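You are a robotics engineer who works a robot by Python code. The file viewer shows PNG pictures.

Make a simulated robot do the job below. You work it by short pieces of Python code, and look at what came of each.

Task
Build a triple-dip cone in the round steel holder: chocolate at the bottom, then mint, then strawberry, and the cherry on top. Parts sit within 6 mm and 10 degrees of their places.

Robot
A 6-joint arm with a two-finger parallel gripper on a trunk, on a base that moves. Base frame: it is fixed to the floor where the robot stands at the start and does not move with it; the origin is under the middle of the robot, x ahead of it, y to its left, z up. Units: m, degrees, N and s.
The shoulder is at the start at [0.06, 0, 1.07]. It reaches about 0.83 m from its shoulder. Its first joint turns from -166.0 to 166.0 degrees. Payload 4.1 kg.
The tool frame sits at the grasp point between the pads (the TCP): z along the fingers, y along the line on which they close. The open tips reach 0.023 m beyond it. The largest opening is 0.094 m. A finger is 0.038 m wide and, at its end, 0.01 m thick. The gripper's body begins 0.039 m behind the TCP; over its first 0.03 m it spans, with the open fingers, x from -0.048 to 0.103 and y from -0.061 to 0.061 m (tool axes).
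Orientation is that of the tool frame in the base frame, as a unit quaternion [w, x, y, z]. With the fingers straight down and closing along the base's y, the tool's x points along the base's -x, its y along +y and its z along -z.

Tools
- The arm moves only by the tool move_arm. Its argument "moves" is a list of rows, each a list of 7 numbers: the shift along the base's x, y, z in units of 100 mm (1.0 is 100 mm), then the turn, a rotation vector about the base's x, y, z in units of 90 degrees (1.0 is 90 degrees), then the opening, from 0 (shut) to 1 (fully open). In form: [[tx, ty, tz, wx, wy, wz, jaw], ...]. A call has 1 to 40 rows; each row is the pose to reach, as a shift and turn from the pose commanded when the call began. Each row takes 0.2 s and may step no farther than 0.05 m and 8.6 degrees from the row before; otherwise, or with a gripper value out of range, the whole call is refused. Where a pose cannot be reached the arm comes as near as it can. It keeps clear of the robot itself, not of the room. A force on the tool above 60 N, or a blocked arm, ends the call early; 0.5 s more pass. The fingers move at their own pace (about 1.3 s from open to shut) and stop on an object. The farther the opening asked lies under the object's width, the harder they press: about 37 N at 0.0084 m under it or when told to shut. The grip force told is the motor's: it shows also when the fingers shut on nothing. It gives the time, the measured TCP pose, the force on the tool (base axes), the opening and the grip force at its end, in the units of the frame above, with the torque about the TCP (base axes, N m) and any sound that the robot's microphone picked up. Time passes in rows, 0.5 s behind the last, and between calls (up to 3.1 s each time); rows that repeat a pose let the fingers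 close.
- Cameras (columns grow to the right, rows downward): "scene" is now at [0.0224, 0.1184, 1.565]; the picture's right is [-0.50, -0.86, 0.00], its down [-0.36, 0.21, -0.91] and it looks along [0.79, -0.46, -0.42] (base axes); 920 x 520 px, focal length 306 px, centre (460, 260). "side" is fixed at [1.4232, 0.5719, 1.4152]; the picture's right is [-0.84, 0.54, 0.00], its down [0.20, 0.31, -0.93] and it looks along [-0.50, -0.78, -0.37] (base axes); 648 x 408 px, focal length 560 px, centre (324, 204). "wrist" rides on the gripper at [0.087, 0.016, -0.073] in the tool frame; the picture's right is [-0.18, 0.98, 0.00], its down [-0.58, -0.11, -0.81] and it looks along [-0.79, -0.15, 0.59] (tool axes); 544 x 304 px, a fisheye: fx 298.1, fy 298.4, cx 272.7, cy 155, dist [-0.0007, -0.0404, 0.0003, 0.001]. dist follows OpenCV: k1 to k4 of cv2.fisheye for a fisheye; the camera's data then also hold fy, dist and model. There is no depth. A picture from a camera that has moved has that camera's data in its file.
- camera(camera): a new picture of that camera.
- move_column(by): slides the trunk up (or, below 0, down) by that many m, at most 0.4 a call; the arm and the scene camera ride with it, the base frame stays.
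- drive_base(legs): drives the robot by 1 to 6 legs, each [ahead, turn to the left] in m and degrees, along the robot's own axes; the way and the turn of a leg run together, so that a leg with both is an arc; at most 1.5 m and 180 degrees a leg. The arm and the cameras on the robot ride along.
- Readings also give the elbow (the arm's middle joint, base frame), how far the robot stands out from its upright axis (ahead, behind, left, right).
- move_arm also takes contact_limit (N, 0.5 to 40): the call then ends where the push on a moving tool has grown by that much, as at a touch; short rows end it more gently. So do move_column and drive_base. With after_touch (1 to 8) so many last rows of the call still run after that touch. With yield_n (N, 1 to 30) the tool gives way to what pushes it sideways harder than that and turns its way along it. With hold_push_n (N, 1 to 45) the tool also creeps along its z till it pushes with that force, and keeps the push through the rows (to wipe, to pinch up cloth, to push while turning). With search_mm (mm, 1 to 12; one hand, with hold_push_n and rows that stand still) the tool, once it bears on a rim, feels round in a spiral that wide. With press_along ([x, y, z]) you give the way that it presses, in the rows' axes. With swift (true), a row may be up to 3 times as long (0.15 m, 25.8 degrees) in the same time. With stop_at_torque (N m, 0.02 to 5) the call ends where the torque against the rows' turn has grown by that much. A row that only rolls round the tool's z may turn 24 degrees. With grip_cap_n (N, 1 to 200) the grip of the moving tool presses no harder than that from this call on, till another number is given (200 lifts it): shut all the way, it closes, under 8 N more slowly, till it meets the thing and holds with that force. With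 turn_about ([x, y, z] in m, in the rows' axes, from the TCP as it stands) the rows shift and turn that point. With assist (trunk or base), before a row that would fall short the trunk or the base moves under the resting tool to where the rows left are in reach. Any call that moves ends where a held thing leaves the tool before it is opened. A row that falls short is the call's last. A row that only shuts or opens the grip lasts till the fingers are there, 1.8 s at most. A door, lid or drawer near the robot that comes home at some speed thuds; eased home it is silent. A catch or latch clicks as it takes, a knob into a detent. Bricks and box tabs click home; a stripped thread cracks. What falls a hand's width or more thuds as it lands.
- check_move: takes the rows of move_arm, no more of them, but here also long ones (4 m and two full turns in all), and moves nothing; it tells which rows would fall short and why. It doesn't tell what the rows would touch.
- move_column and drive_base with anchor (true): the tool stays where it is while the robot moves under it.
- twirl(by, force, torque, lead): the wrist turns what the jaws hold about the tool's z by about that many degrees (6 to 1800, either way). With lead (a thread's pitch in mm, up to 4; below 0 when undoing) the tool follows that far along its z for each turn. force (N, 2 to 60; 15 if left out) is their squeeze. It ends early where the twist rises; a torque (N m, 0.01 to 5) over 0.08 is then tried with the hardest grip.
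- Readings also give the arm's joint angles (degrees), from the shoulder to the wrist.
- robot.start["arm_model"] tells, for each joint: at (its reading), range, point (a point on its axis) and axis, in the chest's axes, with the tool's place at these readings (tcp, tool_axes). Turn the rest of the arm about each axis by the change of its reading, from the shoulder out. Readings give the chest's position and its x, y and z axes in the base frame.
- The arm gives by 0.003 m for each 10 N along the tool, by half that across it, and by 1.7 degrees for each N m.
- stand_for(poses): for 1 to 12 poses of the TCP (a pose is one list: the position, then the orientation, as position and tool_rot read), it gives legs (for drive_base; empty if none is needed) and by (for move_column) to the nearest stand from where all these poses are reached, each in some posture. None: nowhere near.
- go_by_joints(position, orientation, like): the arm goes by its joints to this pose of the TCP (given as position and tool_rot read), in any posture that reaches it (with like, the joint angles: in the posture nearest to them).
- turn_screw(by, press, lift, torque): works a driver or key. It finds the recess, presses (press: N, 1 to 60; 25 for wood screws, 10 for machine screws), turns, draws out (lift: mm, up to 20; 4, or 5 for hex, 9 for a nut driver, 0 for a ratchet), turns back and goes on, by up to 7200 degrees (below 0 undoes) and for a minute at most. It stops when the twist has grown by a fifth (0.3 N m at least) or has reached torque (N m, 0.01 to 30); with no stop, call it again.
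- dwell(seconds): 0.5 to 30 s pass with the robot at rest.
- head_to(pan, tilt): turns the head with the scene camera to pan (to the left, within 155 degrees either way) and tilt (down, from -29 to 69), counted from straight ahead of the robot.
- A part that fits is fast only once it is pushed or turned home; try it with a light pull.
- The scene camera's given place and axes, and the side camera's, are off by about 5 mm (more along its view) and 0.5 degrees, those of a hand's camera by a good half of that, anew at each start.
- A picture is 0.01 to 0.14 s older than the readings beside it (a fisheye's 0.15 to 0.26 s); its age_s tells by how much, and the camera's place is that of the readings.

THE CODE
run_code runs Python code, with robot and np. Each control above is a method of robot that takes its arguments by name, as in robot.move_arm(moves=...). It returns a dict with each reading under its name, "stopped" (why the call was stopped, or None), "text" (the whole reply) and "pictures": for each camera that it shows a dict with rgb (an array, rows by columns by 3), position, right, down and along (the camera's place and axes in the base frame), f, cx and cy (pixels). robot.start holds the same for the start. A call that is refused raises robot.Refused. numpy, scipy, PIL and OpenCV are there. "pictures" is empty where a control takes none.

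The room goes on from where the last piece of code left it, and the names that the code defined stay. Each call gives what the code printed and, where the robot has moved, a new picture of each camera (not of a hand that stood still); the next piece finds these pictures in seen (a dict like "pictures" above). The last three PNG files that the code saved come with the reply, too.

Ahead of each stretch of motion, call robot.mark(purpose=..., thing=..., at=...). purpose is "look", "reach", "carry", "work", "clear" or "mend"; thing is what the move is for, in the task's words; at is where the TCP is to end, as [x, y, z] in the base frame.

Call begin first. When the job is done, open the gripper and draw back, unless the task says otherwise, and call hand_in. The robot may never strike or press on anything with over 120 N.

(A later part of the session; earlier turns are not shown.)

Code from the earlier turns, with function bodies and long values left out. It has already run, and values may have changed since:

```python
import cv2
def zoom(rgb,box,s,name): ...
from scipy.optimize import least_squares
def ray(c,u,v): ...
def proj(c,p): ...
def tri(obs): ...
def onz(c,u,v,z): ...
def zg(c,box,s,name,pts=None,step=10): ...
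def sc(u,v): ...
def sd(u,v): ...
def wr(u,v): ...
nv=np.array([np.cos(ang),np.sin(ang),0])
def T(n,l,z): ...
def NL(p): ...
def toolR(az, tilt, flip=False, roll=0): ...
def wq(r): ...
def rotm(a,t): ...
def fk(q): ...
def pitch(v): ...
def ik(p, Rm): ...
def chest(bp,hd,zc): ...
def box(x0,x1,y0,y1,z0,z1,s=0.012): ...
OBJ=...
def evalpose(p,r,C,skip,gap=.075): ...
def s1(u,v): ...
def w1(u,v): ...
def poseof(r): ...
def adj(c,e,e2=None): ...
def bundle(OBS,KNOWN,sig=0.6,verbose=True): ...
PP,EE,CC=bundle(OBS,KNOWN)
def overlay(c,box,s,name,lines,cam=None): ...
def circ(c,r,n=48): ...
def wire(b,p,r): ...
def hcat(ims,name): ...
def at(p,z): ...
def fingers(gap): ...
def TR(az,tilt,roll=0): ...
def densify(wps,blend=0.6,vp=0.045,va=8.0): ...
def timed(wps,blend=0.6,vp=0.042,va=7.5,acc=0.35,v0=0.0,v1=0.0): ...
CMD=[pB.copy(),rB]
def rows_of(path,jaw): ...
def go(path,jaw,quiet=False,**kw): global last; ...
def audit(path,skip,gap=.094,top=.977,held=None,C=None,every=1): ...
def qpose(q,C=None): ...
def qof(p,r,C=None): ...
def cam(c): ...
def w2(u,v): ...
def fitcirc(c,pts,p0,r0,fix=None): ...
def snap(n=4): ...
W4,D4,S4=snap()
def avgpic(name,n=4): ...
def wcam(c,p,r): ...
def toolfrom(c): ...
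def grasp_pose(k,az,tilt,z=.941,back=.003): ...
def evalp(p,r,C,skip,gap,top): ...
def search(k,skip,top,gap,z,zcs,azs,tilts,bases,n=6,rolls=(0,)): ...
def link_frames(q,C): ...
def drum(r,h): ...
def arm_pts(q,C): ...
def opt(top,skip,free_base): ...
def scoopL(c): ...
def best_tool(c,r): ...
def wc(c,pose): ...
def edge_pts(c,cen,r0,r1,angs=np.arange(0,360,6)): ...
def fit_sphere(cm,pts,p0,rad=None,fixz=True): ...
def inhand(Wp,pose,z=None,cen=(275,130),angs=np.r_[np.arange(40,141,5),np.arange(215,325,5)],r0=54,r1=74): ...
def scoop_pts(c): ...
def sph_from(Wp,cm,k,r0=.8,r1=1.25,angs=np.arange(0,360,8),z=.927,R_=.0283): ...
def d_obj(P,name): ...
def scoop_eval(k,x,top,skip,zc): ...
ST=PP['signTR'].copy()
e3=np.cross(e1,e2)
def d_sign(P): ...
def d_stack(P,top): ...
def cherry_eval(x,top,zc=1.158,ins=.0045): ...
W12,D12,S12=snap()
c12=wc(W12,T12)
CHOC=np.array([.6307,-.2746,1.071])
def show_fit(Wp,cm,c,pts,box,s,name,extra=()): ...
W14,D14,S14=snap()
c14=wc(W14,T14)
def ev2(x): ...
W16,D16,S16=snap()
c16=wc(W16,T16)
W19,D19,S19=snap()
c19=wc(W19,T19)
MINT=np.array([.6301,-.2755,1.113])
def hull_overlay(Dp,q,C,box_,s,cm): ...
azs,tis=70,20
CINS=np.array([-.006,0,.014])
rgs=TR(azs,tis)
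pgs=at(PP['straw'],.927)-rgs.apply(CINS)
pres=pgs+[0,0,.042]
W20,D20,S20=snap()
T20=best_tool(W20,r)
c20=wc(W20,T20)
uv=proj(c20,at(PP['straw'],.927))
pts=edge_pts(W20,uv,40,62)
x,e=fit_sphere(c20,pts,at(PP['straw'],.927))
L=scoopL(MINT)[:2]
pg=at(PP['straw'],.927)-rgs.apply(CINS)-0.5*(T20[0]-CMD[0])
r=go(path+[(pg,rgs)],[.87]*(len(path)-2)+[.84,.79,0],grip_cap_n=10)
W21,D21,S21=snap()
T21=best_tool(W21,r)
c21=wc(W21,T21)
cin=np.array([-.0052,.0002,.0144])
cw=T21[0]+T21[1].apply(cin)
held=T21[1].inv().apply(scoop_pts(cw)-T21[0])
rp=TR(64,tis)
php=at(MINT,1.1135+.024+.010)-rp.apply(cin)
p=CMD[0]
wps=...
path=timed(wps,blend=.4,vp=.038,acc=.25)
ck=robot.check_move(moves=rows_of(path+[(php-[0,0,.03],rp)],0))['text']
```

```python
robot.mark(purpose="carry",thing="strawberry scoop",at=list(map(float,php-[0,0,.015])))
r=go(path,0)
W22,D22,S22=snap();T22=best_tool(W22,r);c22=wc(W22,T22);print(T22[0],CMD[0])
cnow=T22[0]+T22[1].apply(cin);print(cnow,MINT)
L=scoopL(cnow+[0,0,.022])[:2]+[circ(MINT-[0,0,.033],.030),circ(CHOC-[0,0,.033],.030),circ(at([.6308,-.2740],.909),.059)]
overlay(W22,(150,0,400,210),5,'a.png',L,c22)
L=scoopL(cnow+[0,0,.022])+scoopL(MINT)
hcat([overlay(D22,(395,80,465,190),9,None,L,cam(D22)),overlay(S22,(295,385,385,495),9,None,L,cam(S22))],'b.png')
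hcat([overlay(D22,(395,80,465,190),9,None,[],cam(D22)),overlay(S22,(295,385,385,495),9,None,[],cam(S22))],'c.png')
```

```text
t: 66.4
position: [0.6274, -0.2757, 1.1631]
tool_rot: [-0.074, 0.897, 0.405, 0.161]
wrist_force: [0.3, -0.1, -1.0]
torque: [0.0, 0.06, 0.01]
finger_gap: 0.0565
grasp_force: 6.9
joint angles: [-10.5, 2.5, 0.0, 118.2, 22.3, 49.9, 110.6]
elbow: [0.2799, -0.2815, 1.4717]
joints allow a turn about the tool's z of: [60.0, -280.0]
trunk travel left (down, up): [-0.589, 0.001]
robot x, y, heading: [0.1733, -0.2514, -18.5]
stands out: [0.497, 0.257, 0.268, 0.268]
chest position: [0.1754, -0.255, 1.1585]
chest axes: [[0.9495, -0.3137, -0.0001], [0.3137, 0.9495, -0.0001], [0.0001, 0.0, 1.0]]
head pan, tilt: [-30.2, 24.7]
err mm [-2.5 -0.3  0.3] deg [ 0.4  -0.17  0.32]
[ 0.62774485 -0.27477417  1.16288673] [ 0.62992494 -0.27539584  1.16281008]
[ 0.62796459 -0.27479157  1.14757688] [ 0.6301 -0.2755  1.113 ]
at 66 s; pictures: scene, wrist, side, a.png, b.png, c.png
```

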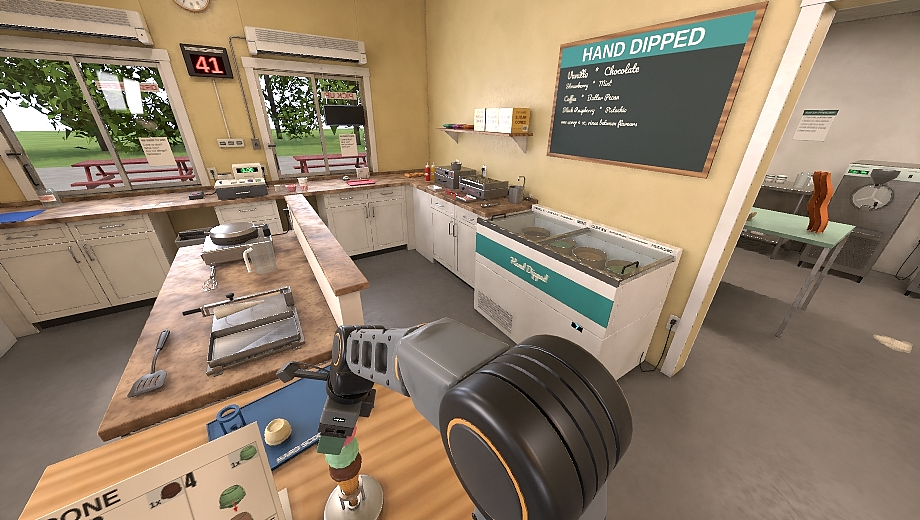

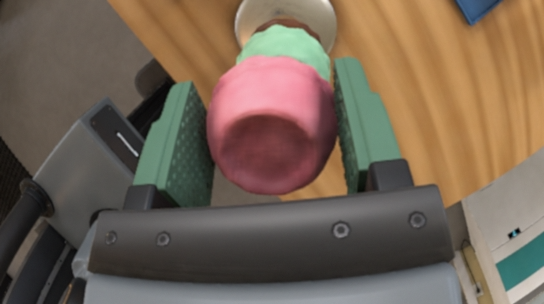

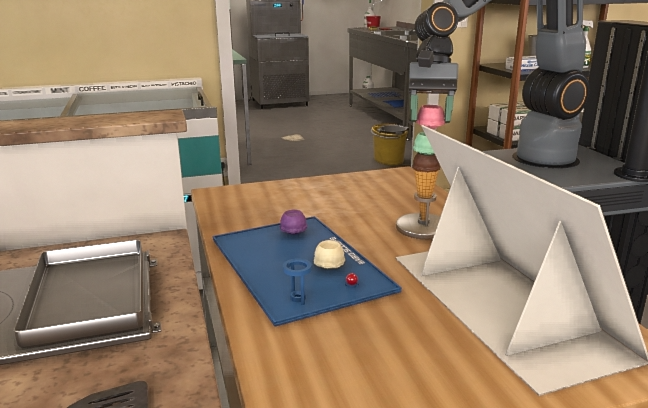

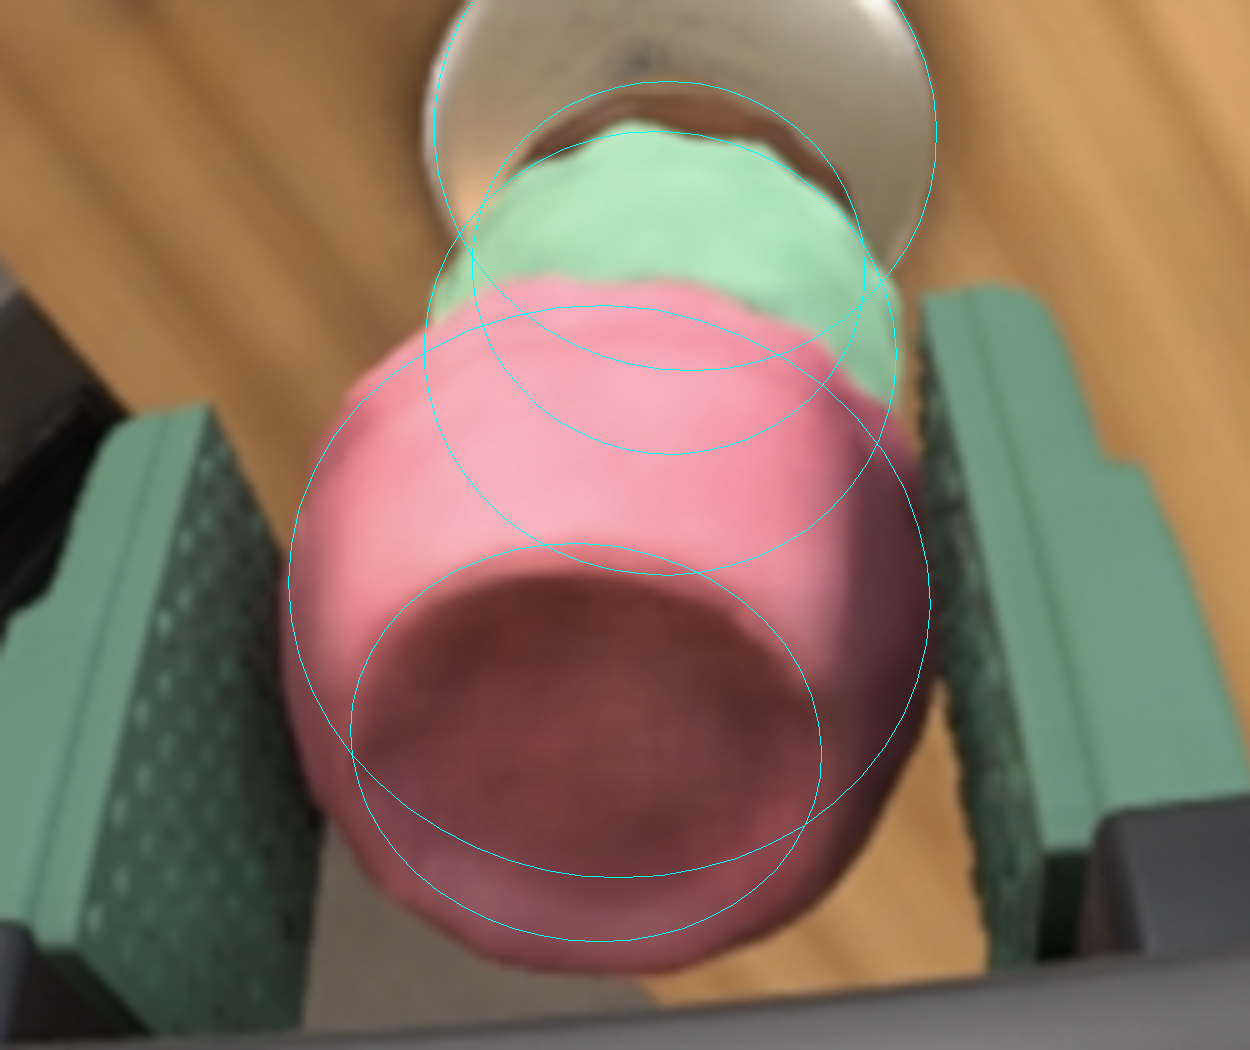

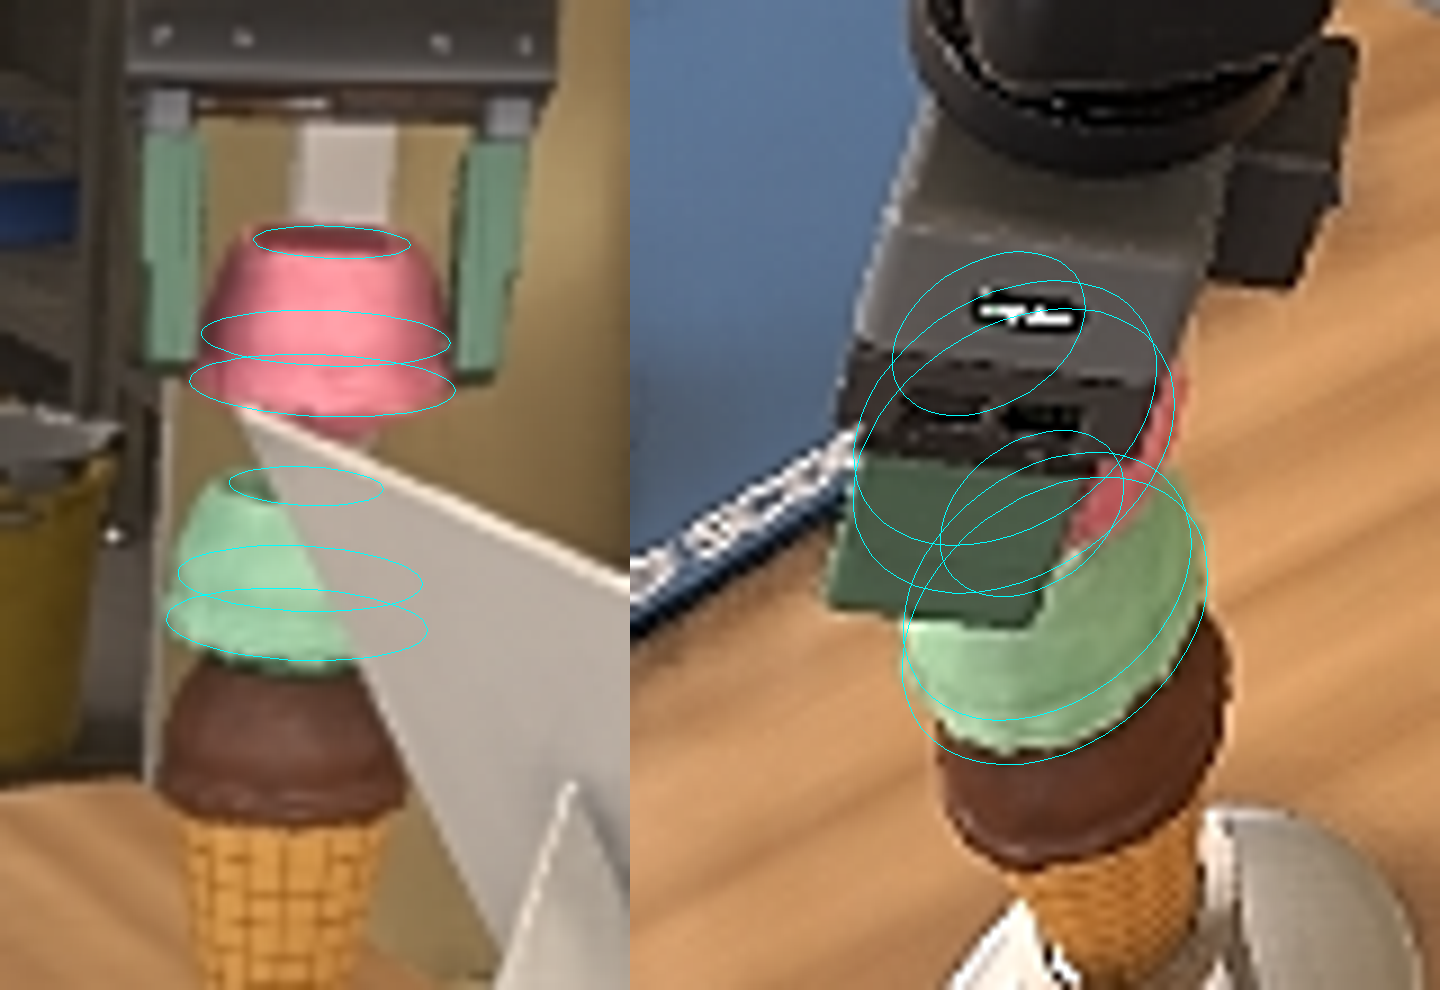

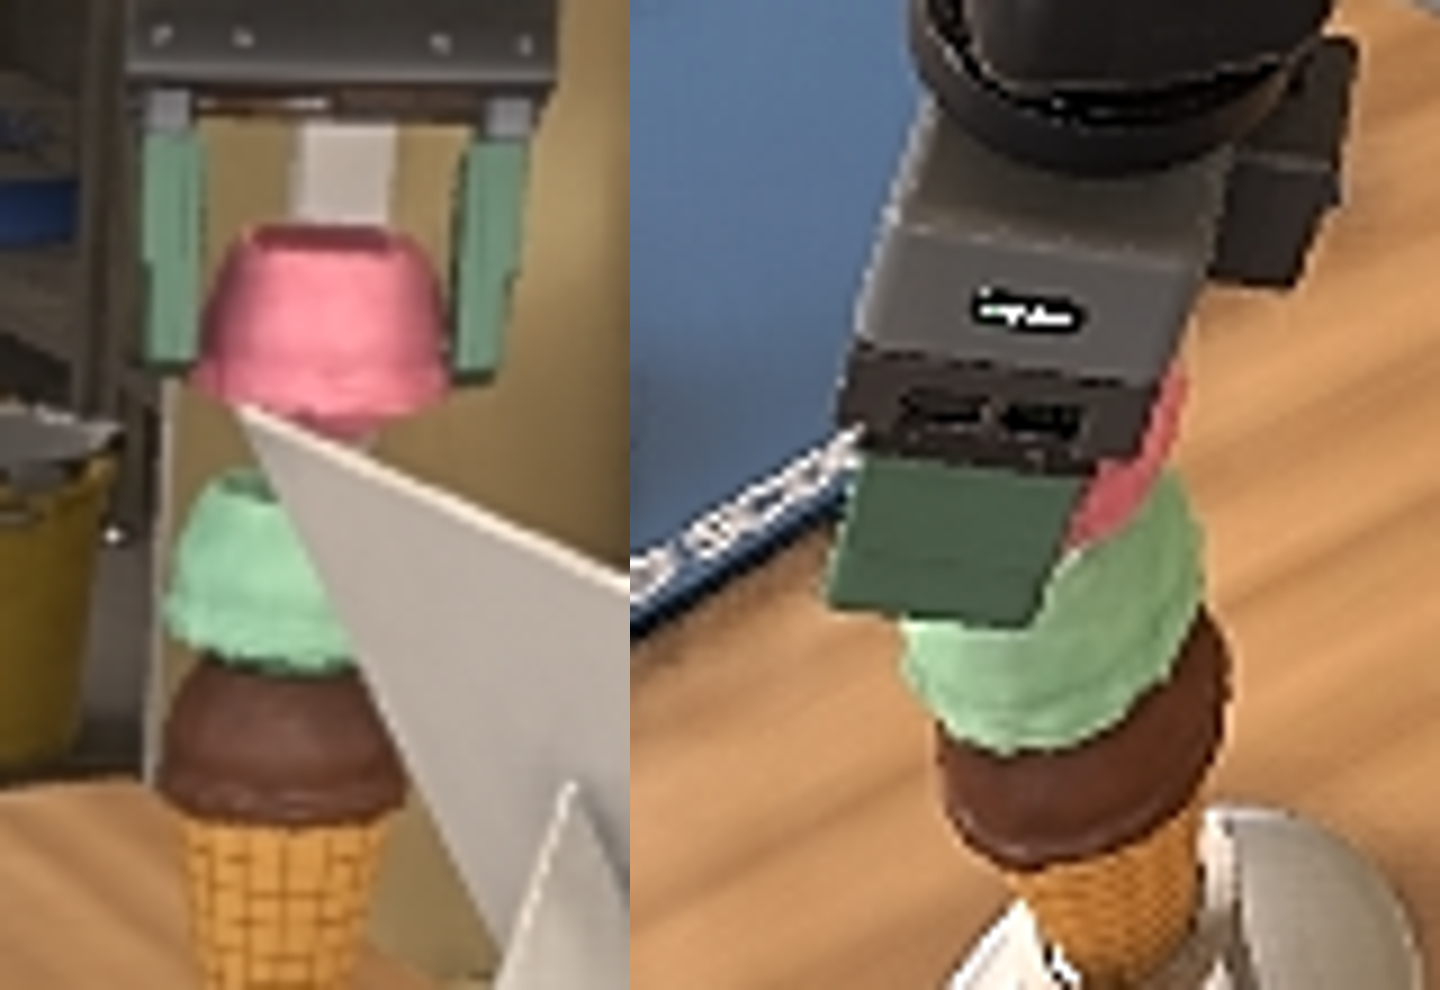

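```python
pt=CMD[0]+[.0024,.0002,0]
path=[(at(pt,z),rp) for z in [1.160,1.157,1.154]+list(np.arange(1.152,1.1385,-.002))]
r=go(path,0,contact_limit=2.0)
W23,D23,S23=snap();T23=best_tool(W23,r);c23=wc(W23,T23);print(T23[0],CMD[0])
cnow=T23[0]+T23[1].apply(cin);print(cnow,MINT)
overlay(W23,(150,0,400,210),5,'a.png',scoopL(cnow+[0,0,.022])[:2]+[circ(MINT-[0,0,.033],.030)],c23)
hcat([overlay(D23,(395,80,465,190),9,None,[],cam(D23)),overlay(S23,(295,385,385,495),9,None,[],cam(S23))],'c.png')
```

```text
t: 68.7
position: [0.6306, -0.2747, 1.147]
tool_rot: [-0.074, 0.897, 0.405, 0.16]
wrist_force: [-0.2, 0.6, 1.0]
torque: [0.0, 0.04, 0.0]
finger_gap: 0.0565
grasp_force: 6.8
joint angles: [-10.6, 4.4, 0.0, 118.9, 23.1, 47.6, 109.4]
elbow: [0.2917, -0.2815, 1.4679]
joints allow a turn about the tool's z of: [60.0, -280.0]
trunk travel left (down, up): [-0.589, 0.001]
robot x, y, heading: [0.1733, -0.2514, -18.5]
stands out: [0.5, 0.257, 0.268, 0.268]
chest position: [0.1754, -0.2549, 1.1585]
chest axes: [[0.9495, -0.3137, 0.0], [0.3137, 0.9495, -0.0001], [0.0, 0.0001, 1.0]]
head pan, tilt: [-30.2, 24.7]
stopped in row 9: the force on the tool changed by as much as was asked; the commanded pose now lies on the row's line, as far along as the tool got
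err mm [-1.7  0.5  7. ] deg [ 0.35 -0.07  0.33]
[ 0.6314193  -0.27453233  1.14700212] [ 0.6306 -0.2747  1.147 ]
[ 0.63162016 -0.27455526  1.13169202] [ 0.6301 -0.2755  1.113 ]
at 69 s; pictures: scene, wrist, side, a.png, c.png
```

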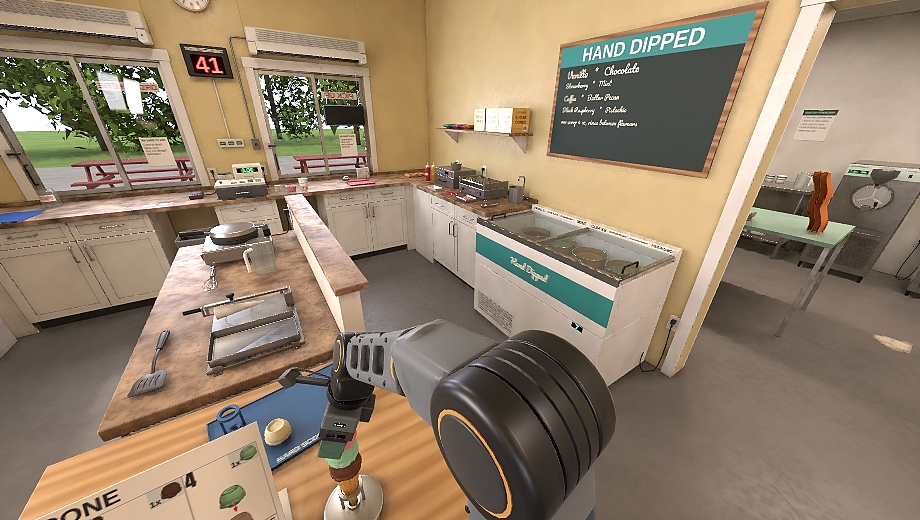

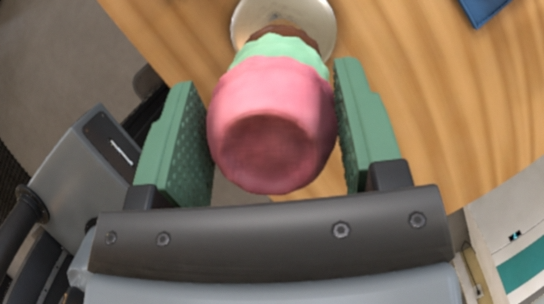

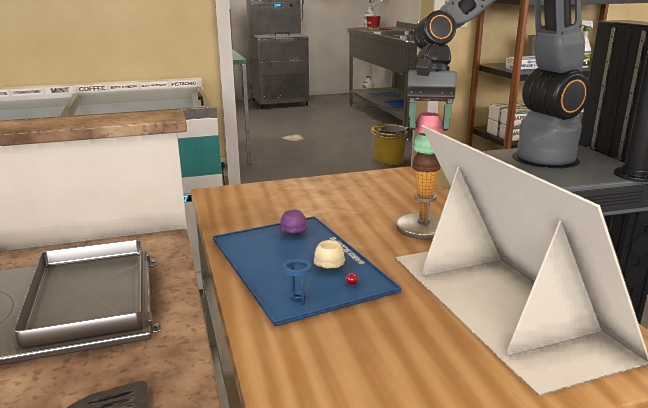

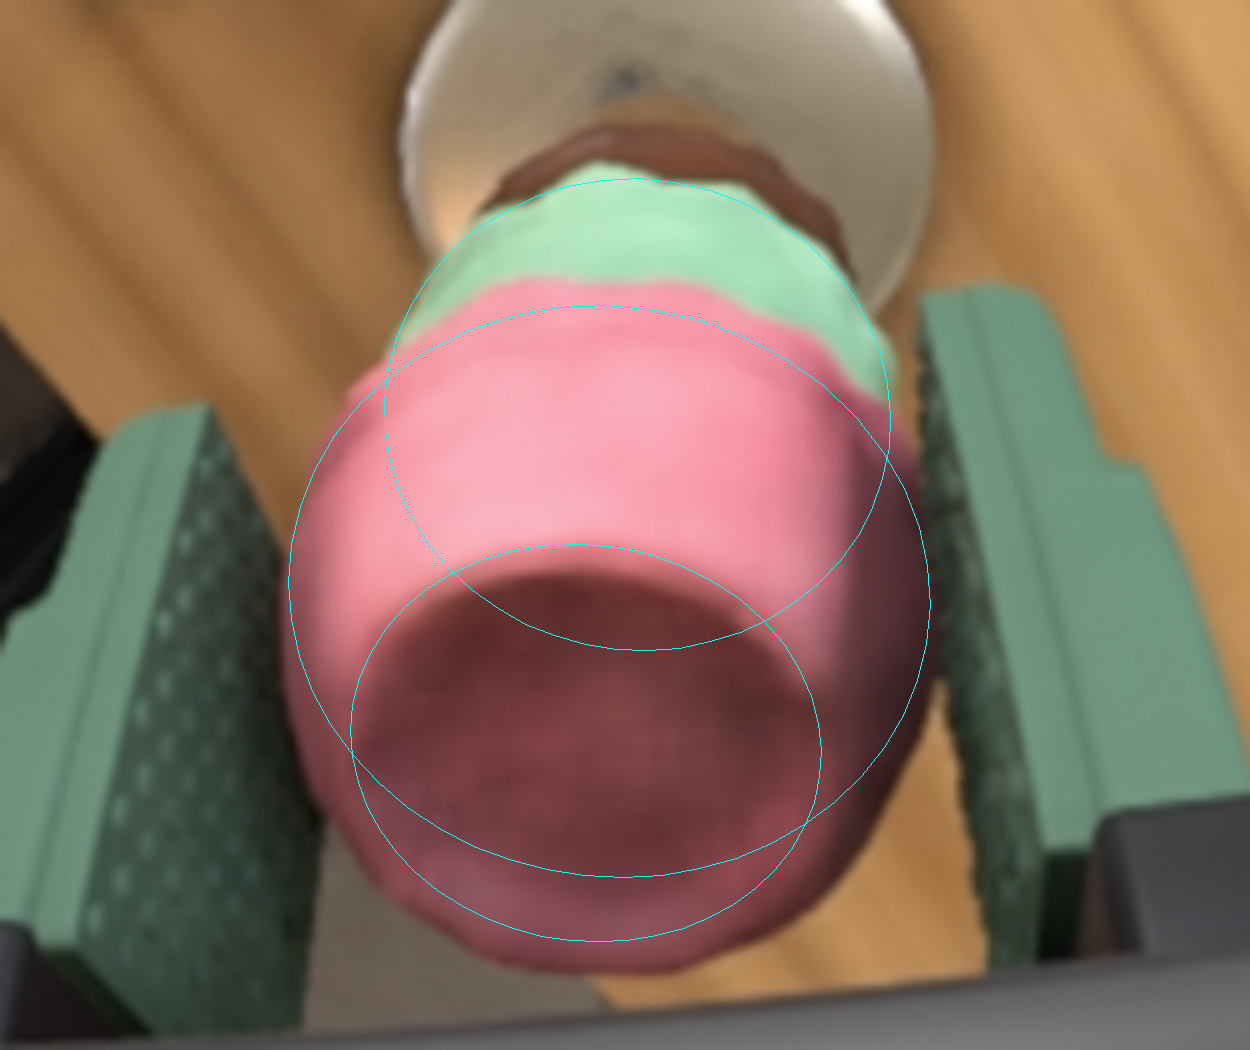

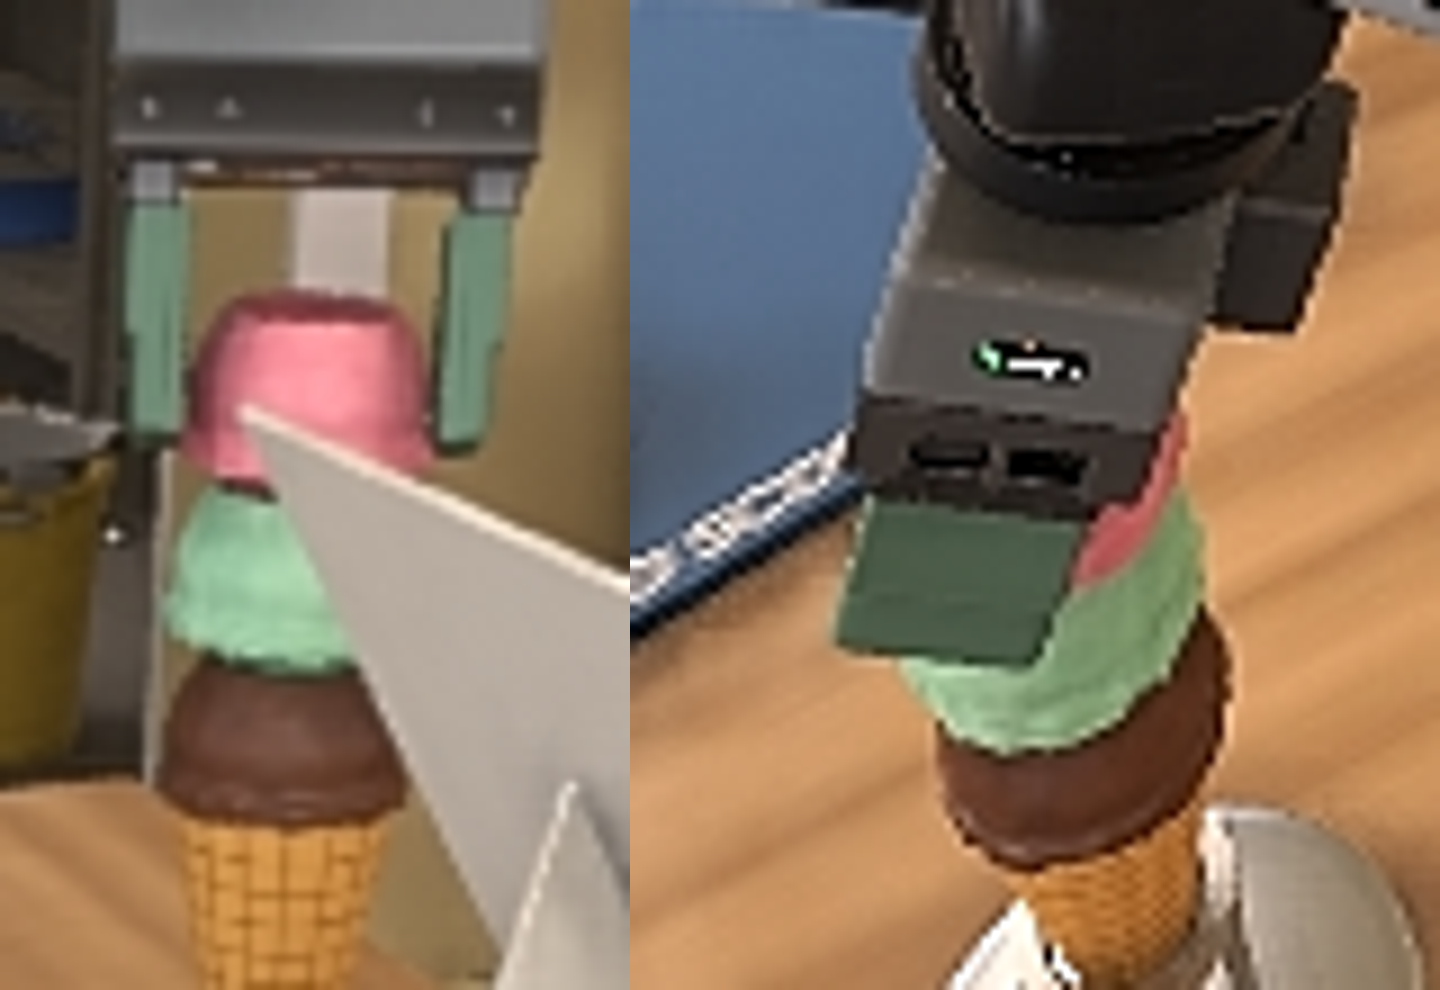

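```python
robot.mark(purpose="clear",thing="strawberry scoop",at=list(map(float,CMD[0])))
r=go([tuple(CMD)],.87)
W24,D24,S24=snap();T24=best_tool(W24,r);c24=wc(W24,T24);print(T24[0],CMD[0])
overlay(W24,(150,0,400,210),5,'a.png',scoopL(cnow+[0,0,.022])[:2]+[circ(MINT-[0,0,.033],.030)],c24)
hcat([overlay(D24,(395,80,465,190),9,None,[circ(cnow+[0,0,.022],.018),[ST]],cam(D24)),overlay(S24,(240,385,385,495),6,None,[[ST]],cam(S24))],'c.png')
# sign supports
cD=cam(D24)
b1=onz(cD,423,275,.902);b2=onz(cD,500,259.5,.902);print('support base',NL(b1),NL(b2))
o,d=ray(cD,458,166.5);t=((ST-o)@e3)/(d@e3);print('apex',NL(o+t*d))
# cherry from the wrist pictures
def cherry_px(Wp,uv,h=22):
    u0,v0=int(uv[0])-h,int(uv[1])-h;im=Wp['rgb'][max(v0,0):v0+2*h,max(u0,0):u0+2*h].astype(float)
    m=((im[...,0]>im[...,2]*1.25)&(im[...,0]>im[...,1]*1.6)).astype(np.uint8)
    cs,_=cv2.findContours(m,cv2.RETR_EXTERNAL,cv2.CHAIN_APPROX_NONE);c=cv2.convexHull(max(cs,key=cv2.contourArea));M=cv2.moments(c)
    return max(u0,0)+M['m10']/M['m00'],max(v0,0)+M['m01']/M['m00'],np.sqrt(M['m00']/np.pi)
obs=[]
for Wp,cm in ((W4,cam(W4)),(W14,c14),(W16,c16),(D24,cD)):
    u,v,rr_=cherry_px(Wp,proj(cm,PP['cherry']));obs.append((cm,u,v));print(u,v,rr_,proj(cm,PP['cherry']))
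print(tri(obs),PP['cherry'])
```

```text
t: 69.7
position: [0.6308, -0.2755, 1.1464]
tool_rot: [-0.074, 0.897, 0.405, 0.16]
wrist_force: [0.3, 0.0, 0.3]
mean force: [0.09, 0.14, 0.46]
torque: [-0.04, 0.01, 0.01]
finger_gap: 0.0815
grasp_force: 0.1
joint angles: [-10.7, 4.5, 0.0, 118.8, 23.1, 47.5, 109.5]
elbow: [0.2926, -0.2785, 1.4663]
joints allow a turn about the tool's z of: [60.0, -280.0]
trunk travel left (down, up): [-0.589, 0.001]
robot x, y, heading: [0.1733, -0.2514, -18.5]
stands out: [0.501, 0.257, 0.268, 0.268]
chest position: [0.1754, -0.2549, 1.1585]
chest axes: [[0.9495, -0.3137, 0.0], [0.3137, 0.9495, -0.0001], [0.0, 0.0001, 1.0]]
head pan, tilt: [-30.2, 24.7]
err mm [ 0.2 -0.8 -0.6] deg [0. 0. 0.]
[ 0.63188273 -0.27469633  1.14634093] [ 0.6306 -0.2747  1.147 ]
support base [0.77756245 0.1065981  0.902     ] [0.60639077 0.09465206 0.902     ]
apex [0.71774951 0.09464085 1.10368263]
374.05288461538464 44.48397435897436 5.753627391751592 [375.23959805  44.25551046]
48.175507531106746 217.65684348395547 9.000548096298065 [ 50.02503282 218.50185663]
74.7133815551537 198.10729355033152 13.267455184007076 [ 76.48154525 199.0213541 ]
351.41269841269843 278.72486772486775 5.484549593573589 [351.49596985 278.66752939]
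(array([ 0.91150688, -0.14667627,  0.91598086]), [array([ 0.5, -0.9]), array([0.8, 0.3]), array([0. , 0.2]), array([0.4, 0.4])]) [ 0.91103728 -0.14832709  0.91592015]
at 70 s; pictures: scene, wrist, side, a.png, c.png
```

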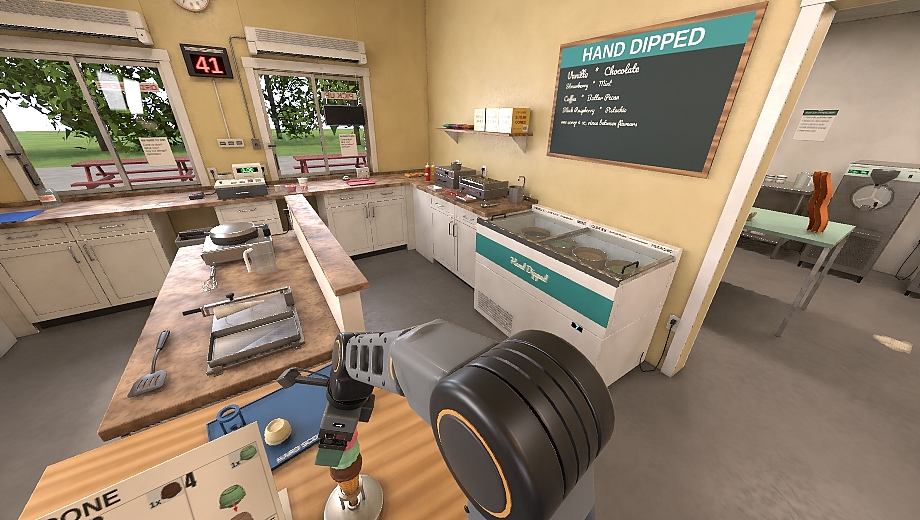

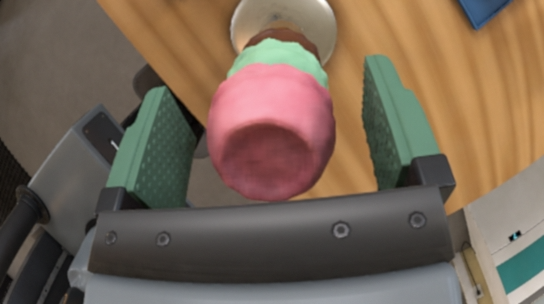

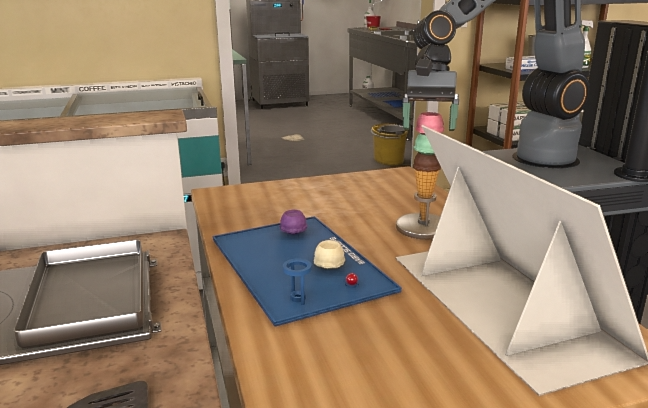

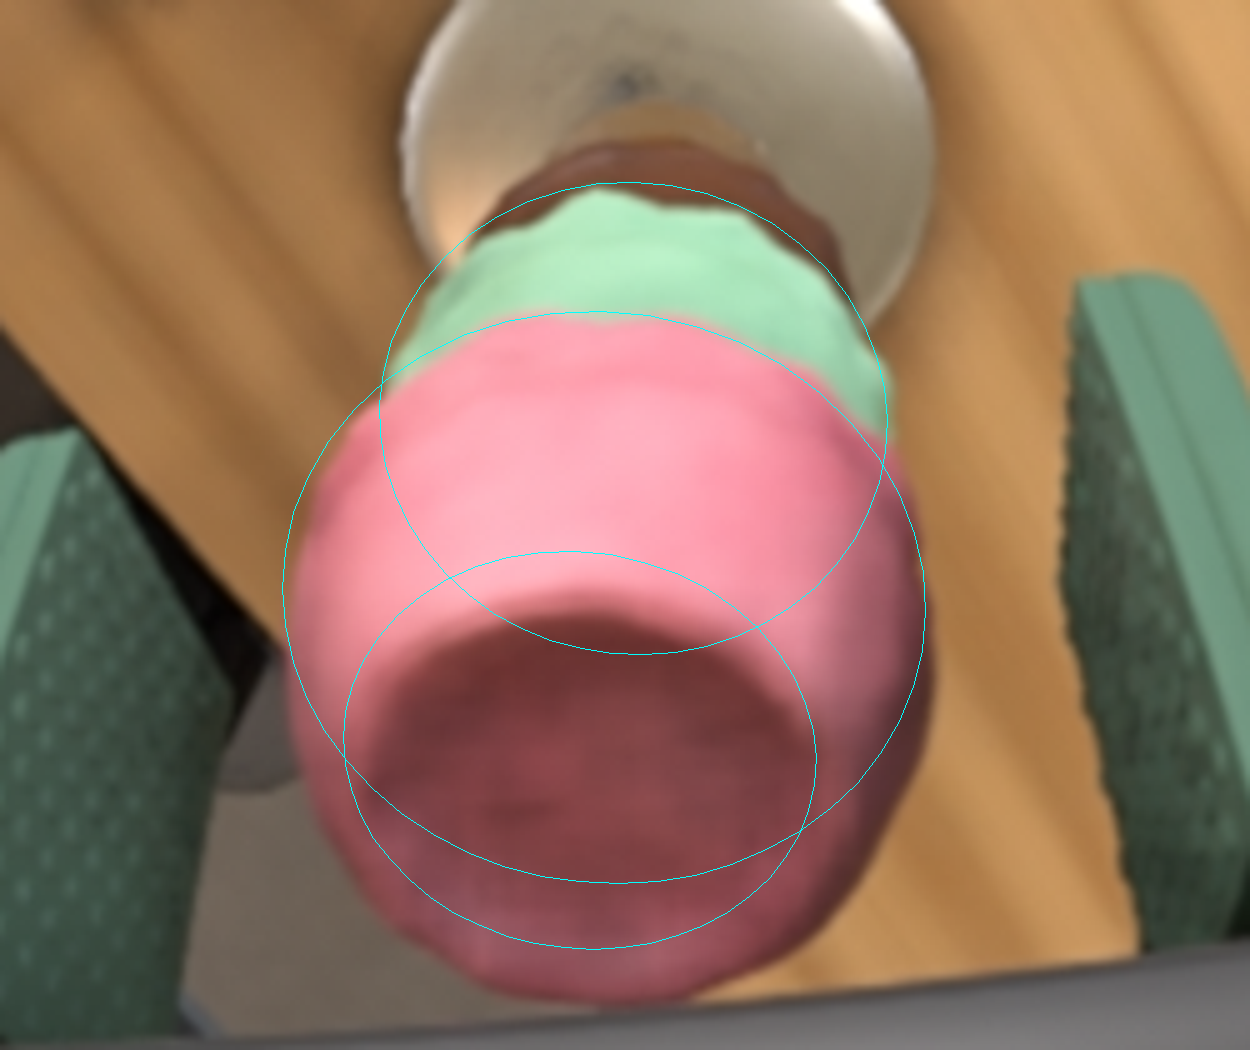

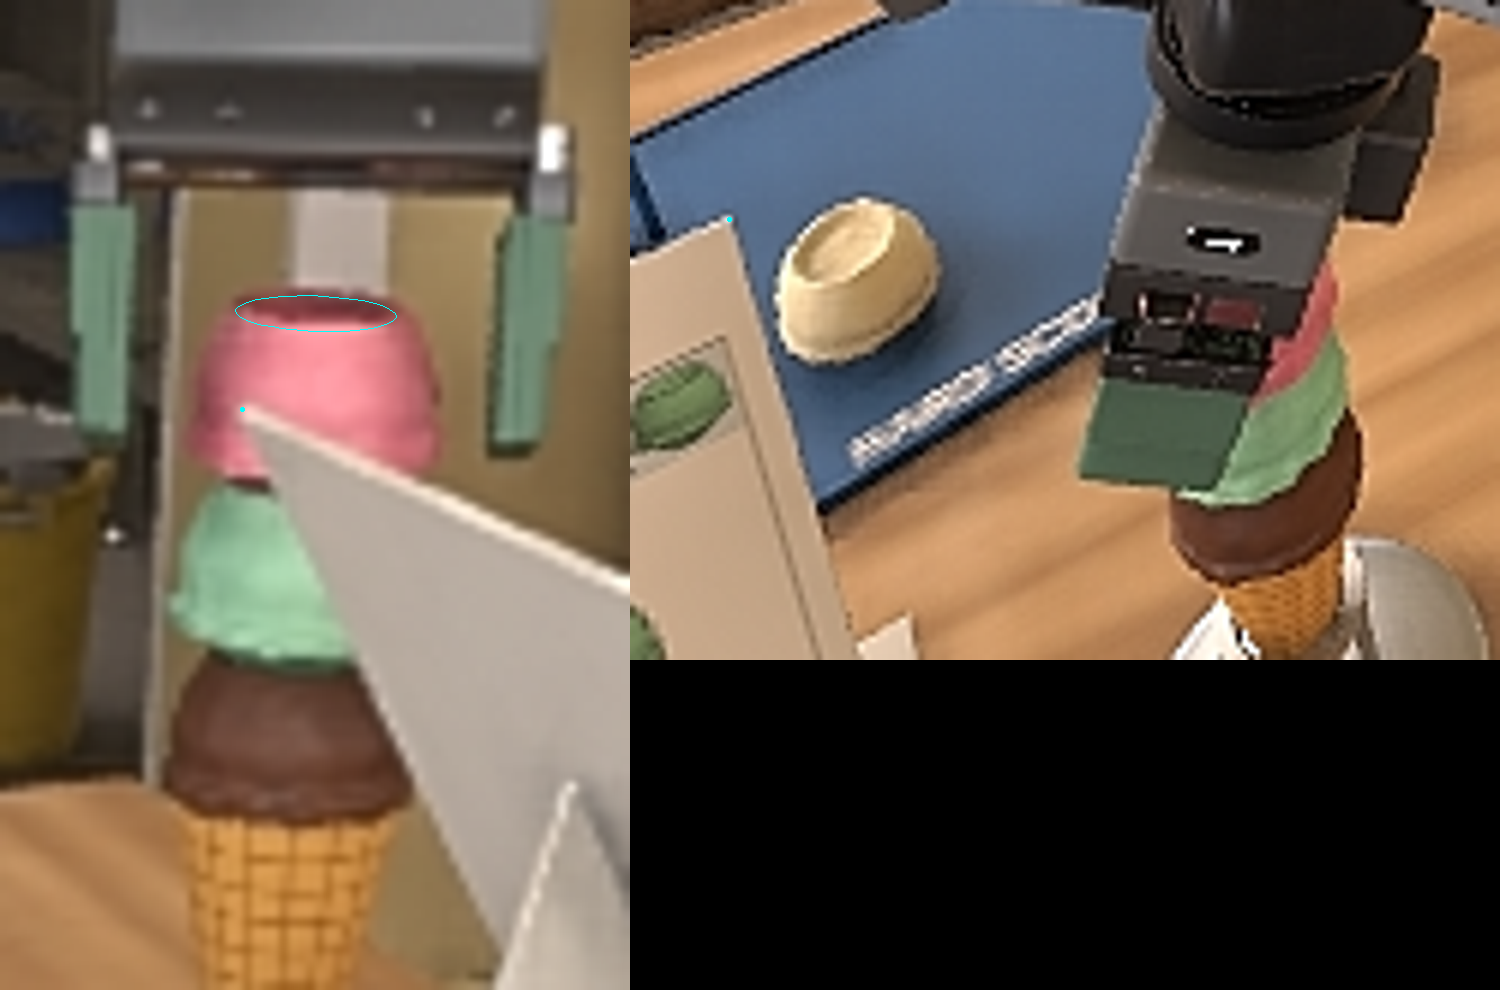

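```python
from scipy.ndimage import map_coordinates
def lum_edge(c,cen,r0,r1,angs):
    im=cv2.GaussianBlur(c['rgb'].astype(np.float32),(0,0),.6);out=[];rr=np.arange(r0,r1,.2)
    for a in np.radians(angs):
        u=cen[0]+rr*np.cos(a);v=cen[1]+rr*np.sin(a)
        b=map_coordinates(im[...,2],[v,u],order=1);i=np.gradient(b).argmin();out.append((u[i],v[i]))
    return np.array(out)
res={}
for nm,Wp,cm,angs in (('W12',W12,c12,np.r_[np.arange(-170,100,8)]),('W19',W19,c19,np.r_[np.arange(-165,25,8)]),('W24',W24,c24,np.r_[np.arange(165,212,5),np.arange(-30,30,5)]),('W23',W23,c23,np.r_[np.arange(165,212,5),np.arange(-30,30,5)])):
    cc=at([.6305,-.2742],.908);uv=proj(cm,cc);rp_=np.arcsin(.06/np.linalg.norm(cc-cm['position']))*298
    pts=lum_edge(Wp,uv,rp_*.88,rp_*1.12,angs)
    P=np.array([onz(cm,u,v,.908)[:2] for u,v in pts])
    s=least_squares(lambda x:np.r_[(np.linalg.norm(P-x[:2],axis=1)-x[2])*1000,(x[2]-.060)*(3000 if nm>'W2' else 0)],[.63,-.274,.06],loss='soft_l1',x_scale=.001);print(nm,'holder base',s.x.round(4),np.std(s.fun).round(2))
def dimple(Wp,cm,top,guess):
    uv=proj(cm,at(guess,top));return uv
# strawberry: image shift between held (W23) and released (W24)
a=cv2.cvtColor(W23['rgb'],cv2.COLOR_RGB2GRAY).astype(np.float32);b=cv2.cvtColor(W24['rgb'],cv2.COLOR_RGB2GRAY).astype(np.float32)
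for nm,Wp,cm in (('W23',W23,c23),('W24',W24,c24)):
    pts=edge_pts(Wp,proj(cm,cnow),55,78,np.r_[np.arange(35,146,5)]);x,e=fit_sphere(cm,pts,at(cnow,1.1317));print(nm,'straw lower outline',x.round(4),e)
# side camera: centres of symmetric outlines along rows
def row_center(Dp,row,u0,u1,key):
    im=Dp['rgb'][row-1:row+2,u0:u1].astype(float).mean(0);s=key(im);g=np.gradient(s)
    def sub(i): 
        w=np.abs(g[i-1:i+2]);return i+(w@[-1,0,1])/w.sum()
    return u0+(sub(g.argmax())+sub(g.argmin()))/2
cD=cam(D24)
def lateral(cm,u,v,z):
    o,d=ray(cm,u,v);h=np.array([d[0],d[1]]);h/=np.linalg.norm(h);nrm=np.array([h[1],-h[0]])
    return ((o[:2]-np.array([.6292,-.2742]))@nrm)*1000
for nm,Dp in (('D23',D23),('D24',D24)):
    print(nm,[ (row,round(lateral(cD,row_center(Dp,row,410,448,lambda im:(im[:,0]-im[:,1])),row,0),1)) for row in (117,119,121,123)],
      [(row,round(lateral(cD,row_center(Dp,row,410,443,lambda im:(im[:,0]+im[:,1]-im[:,2])),row,0),1)) for row in (176,180,184)])
```

```text
W12 holder base [ 0.6303 -0.2735  0.06  ] 0.32
W19 holder base [ 0.6293 -0.2741  0.06  ] 0.27
W24 holder base [ 0.6298 -0.2737  0.06  ] 0.33
W23 holder base [ 0.6299 -0.2727  0.06  ] 0.34
W23 straw lower outline [ 0.6284 -0.2768  0.0276] 0.6283061285178181
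W24 straw lower outline [ 0.6259 -0.2796  0.027 ] 0.2062716242712584
D23 [(117, np.float64(-2.9)), (119, np.float64(-2.6)), (121, np.float64(-2.2)), (123, np.float64(-2.8))] [(176, np.float64(-0.9)), (180, np.float64(1.7)), (184, np.float64(-1.3))]
D24 [(117, np.float64(-1.7)), (119, np.float64(-1.5)), (121, np.float64(-1.3)), (123, np.float64(-1.1))] [(176, np.float64(3.0)), (180, np.float64(0.9)), (184, np.float64(0.4))]
at 70 s; pictures: none, as the robot has not moved
```

```python
W25,D25,S25=snap(6)
print(np.abs(W25['rgb'].astype(int)-W24['rgb'].astype(int)).max(),np.abs(D25['rgb'].astype(int)-D24['rgb'].astype(int)).max())
def flow(A,B,box,s=4):
    a=cv2.cvtColor(A['rgb'],cv2.COLOR_RGB2GRAY).astype(np.float32);b=cv2.cvtColor(B['rgb'],cv2.COLOR_RGB2GRAY).astype(np.float32)
    x0,y0,x1,y1=box;Y,X=np.mgrid[y0:y1,x0:x1]
    def res(x): return (x[2]*map_coordinates(b,[Y+x[1],X+x[0]],order=3)+x[3]-a[y0:y1,x0:x1]).ravel()
    return least_squares(res,[0,0,1,0],loss='soft_l1',f_scale=3).x[:2].round(2)
print('side choc',flow(D20,D25,(411,152,432,172)),'cone',flow(D20,D25,(414,174,440,190)),'holder',flow(D20,D25,(394,212,430,240)))
print('scene choc',flow(S20,S25,(328,468,364,482)),'holder',flow(S20,S25,(322,495,386,518)))
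ims=[overlay(Dp,(400,100,455,245),7,None,[[at([.6292,-.2742],.9),at([.6292,-.2742],1.17)]],cam(Dp)) for Dp in (D20,D23,D25)]
hcat(ims,'a.png')
ims=[overlay(Sp,(315,420,385,520),7,None,[[at([.6292,-.2742],.9),at([.6292,-.2742],1.17)]],cam(Sp)) for Sp in (S20,S23,S25)]
hcat(ims,'b.png')
ax=np.array([.6298,-.2738])
overlay(W25,(170,0,380,210),5,'c.png',[circ(at(ax,1.154),.0185),circ(at(ax,1.1205),.030),circ(at(ax,1.079),.030),circ(at(ax,1.038),.030),circ(at(ax,.908),.06)],c24)
```

```text
56 3
side choc [ 0.25 -0.27] cone [0. 0.] holder [ 0.   -0.01]
scene choc [0.56 0.58] holder [-0.01 -0.01]
at 70 s; pictures: a.png, b.png, c.png
```

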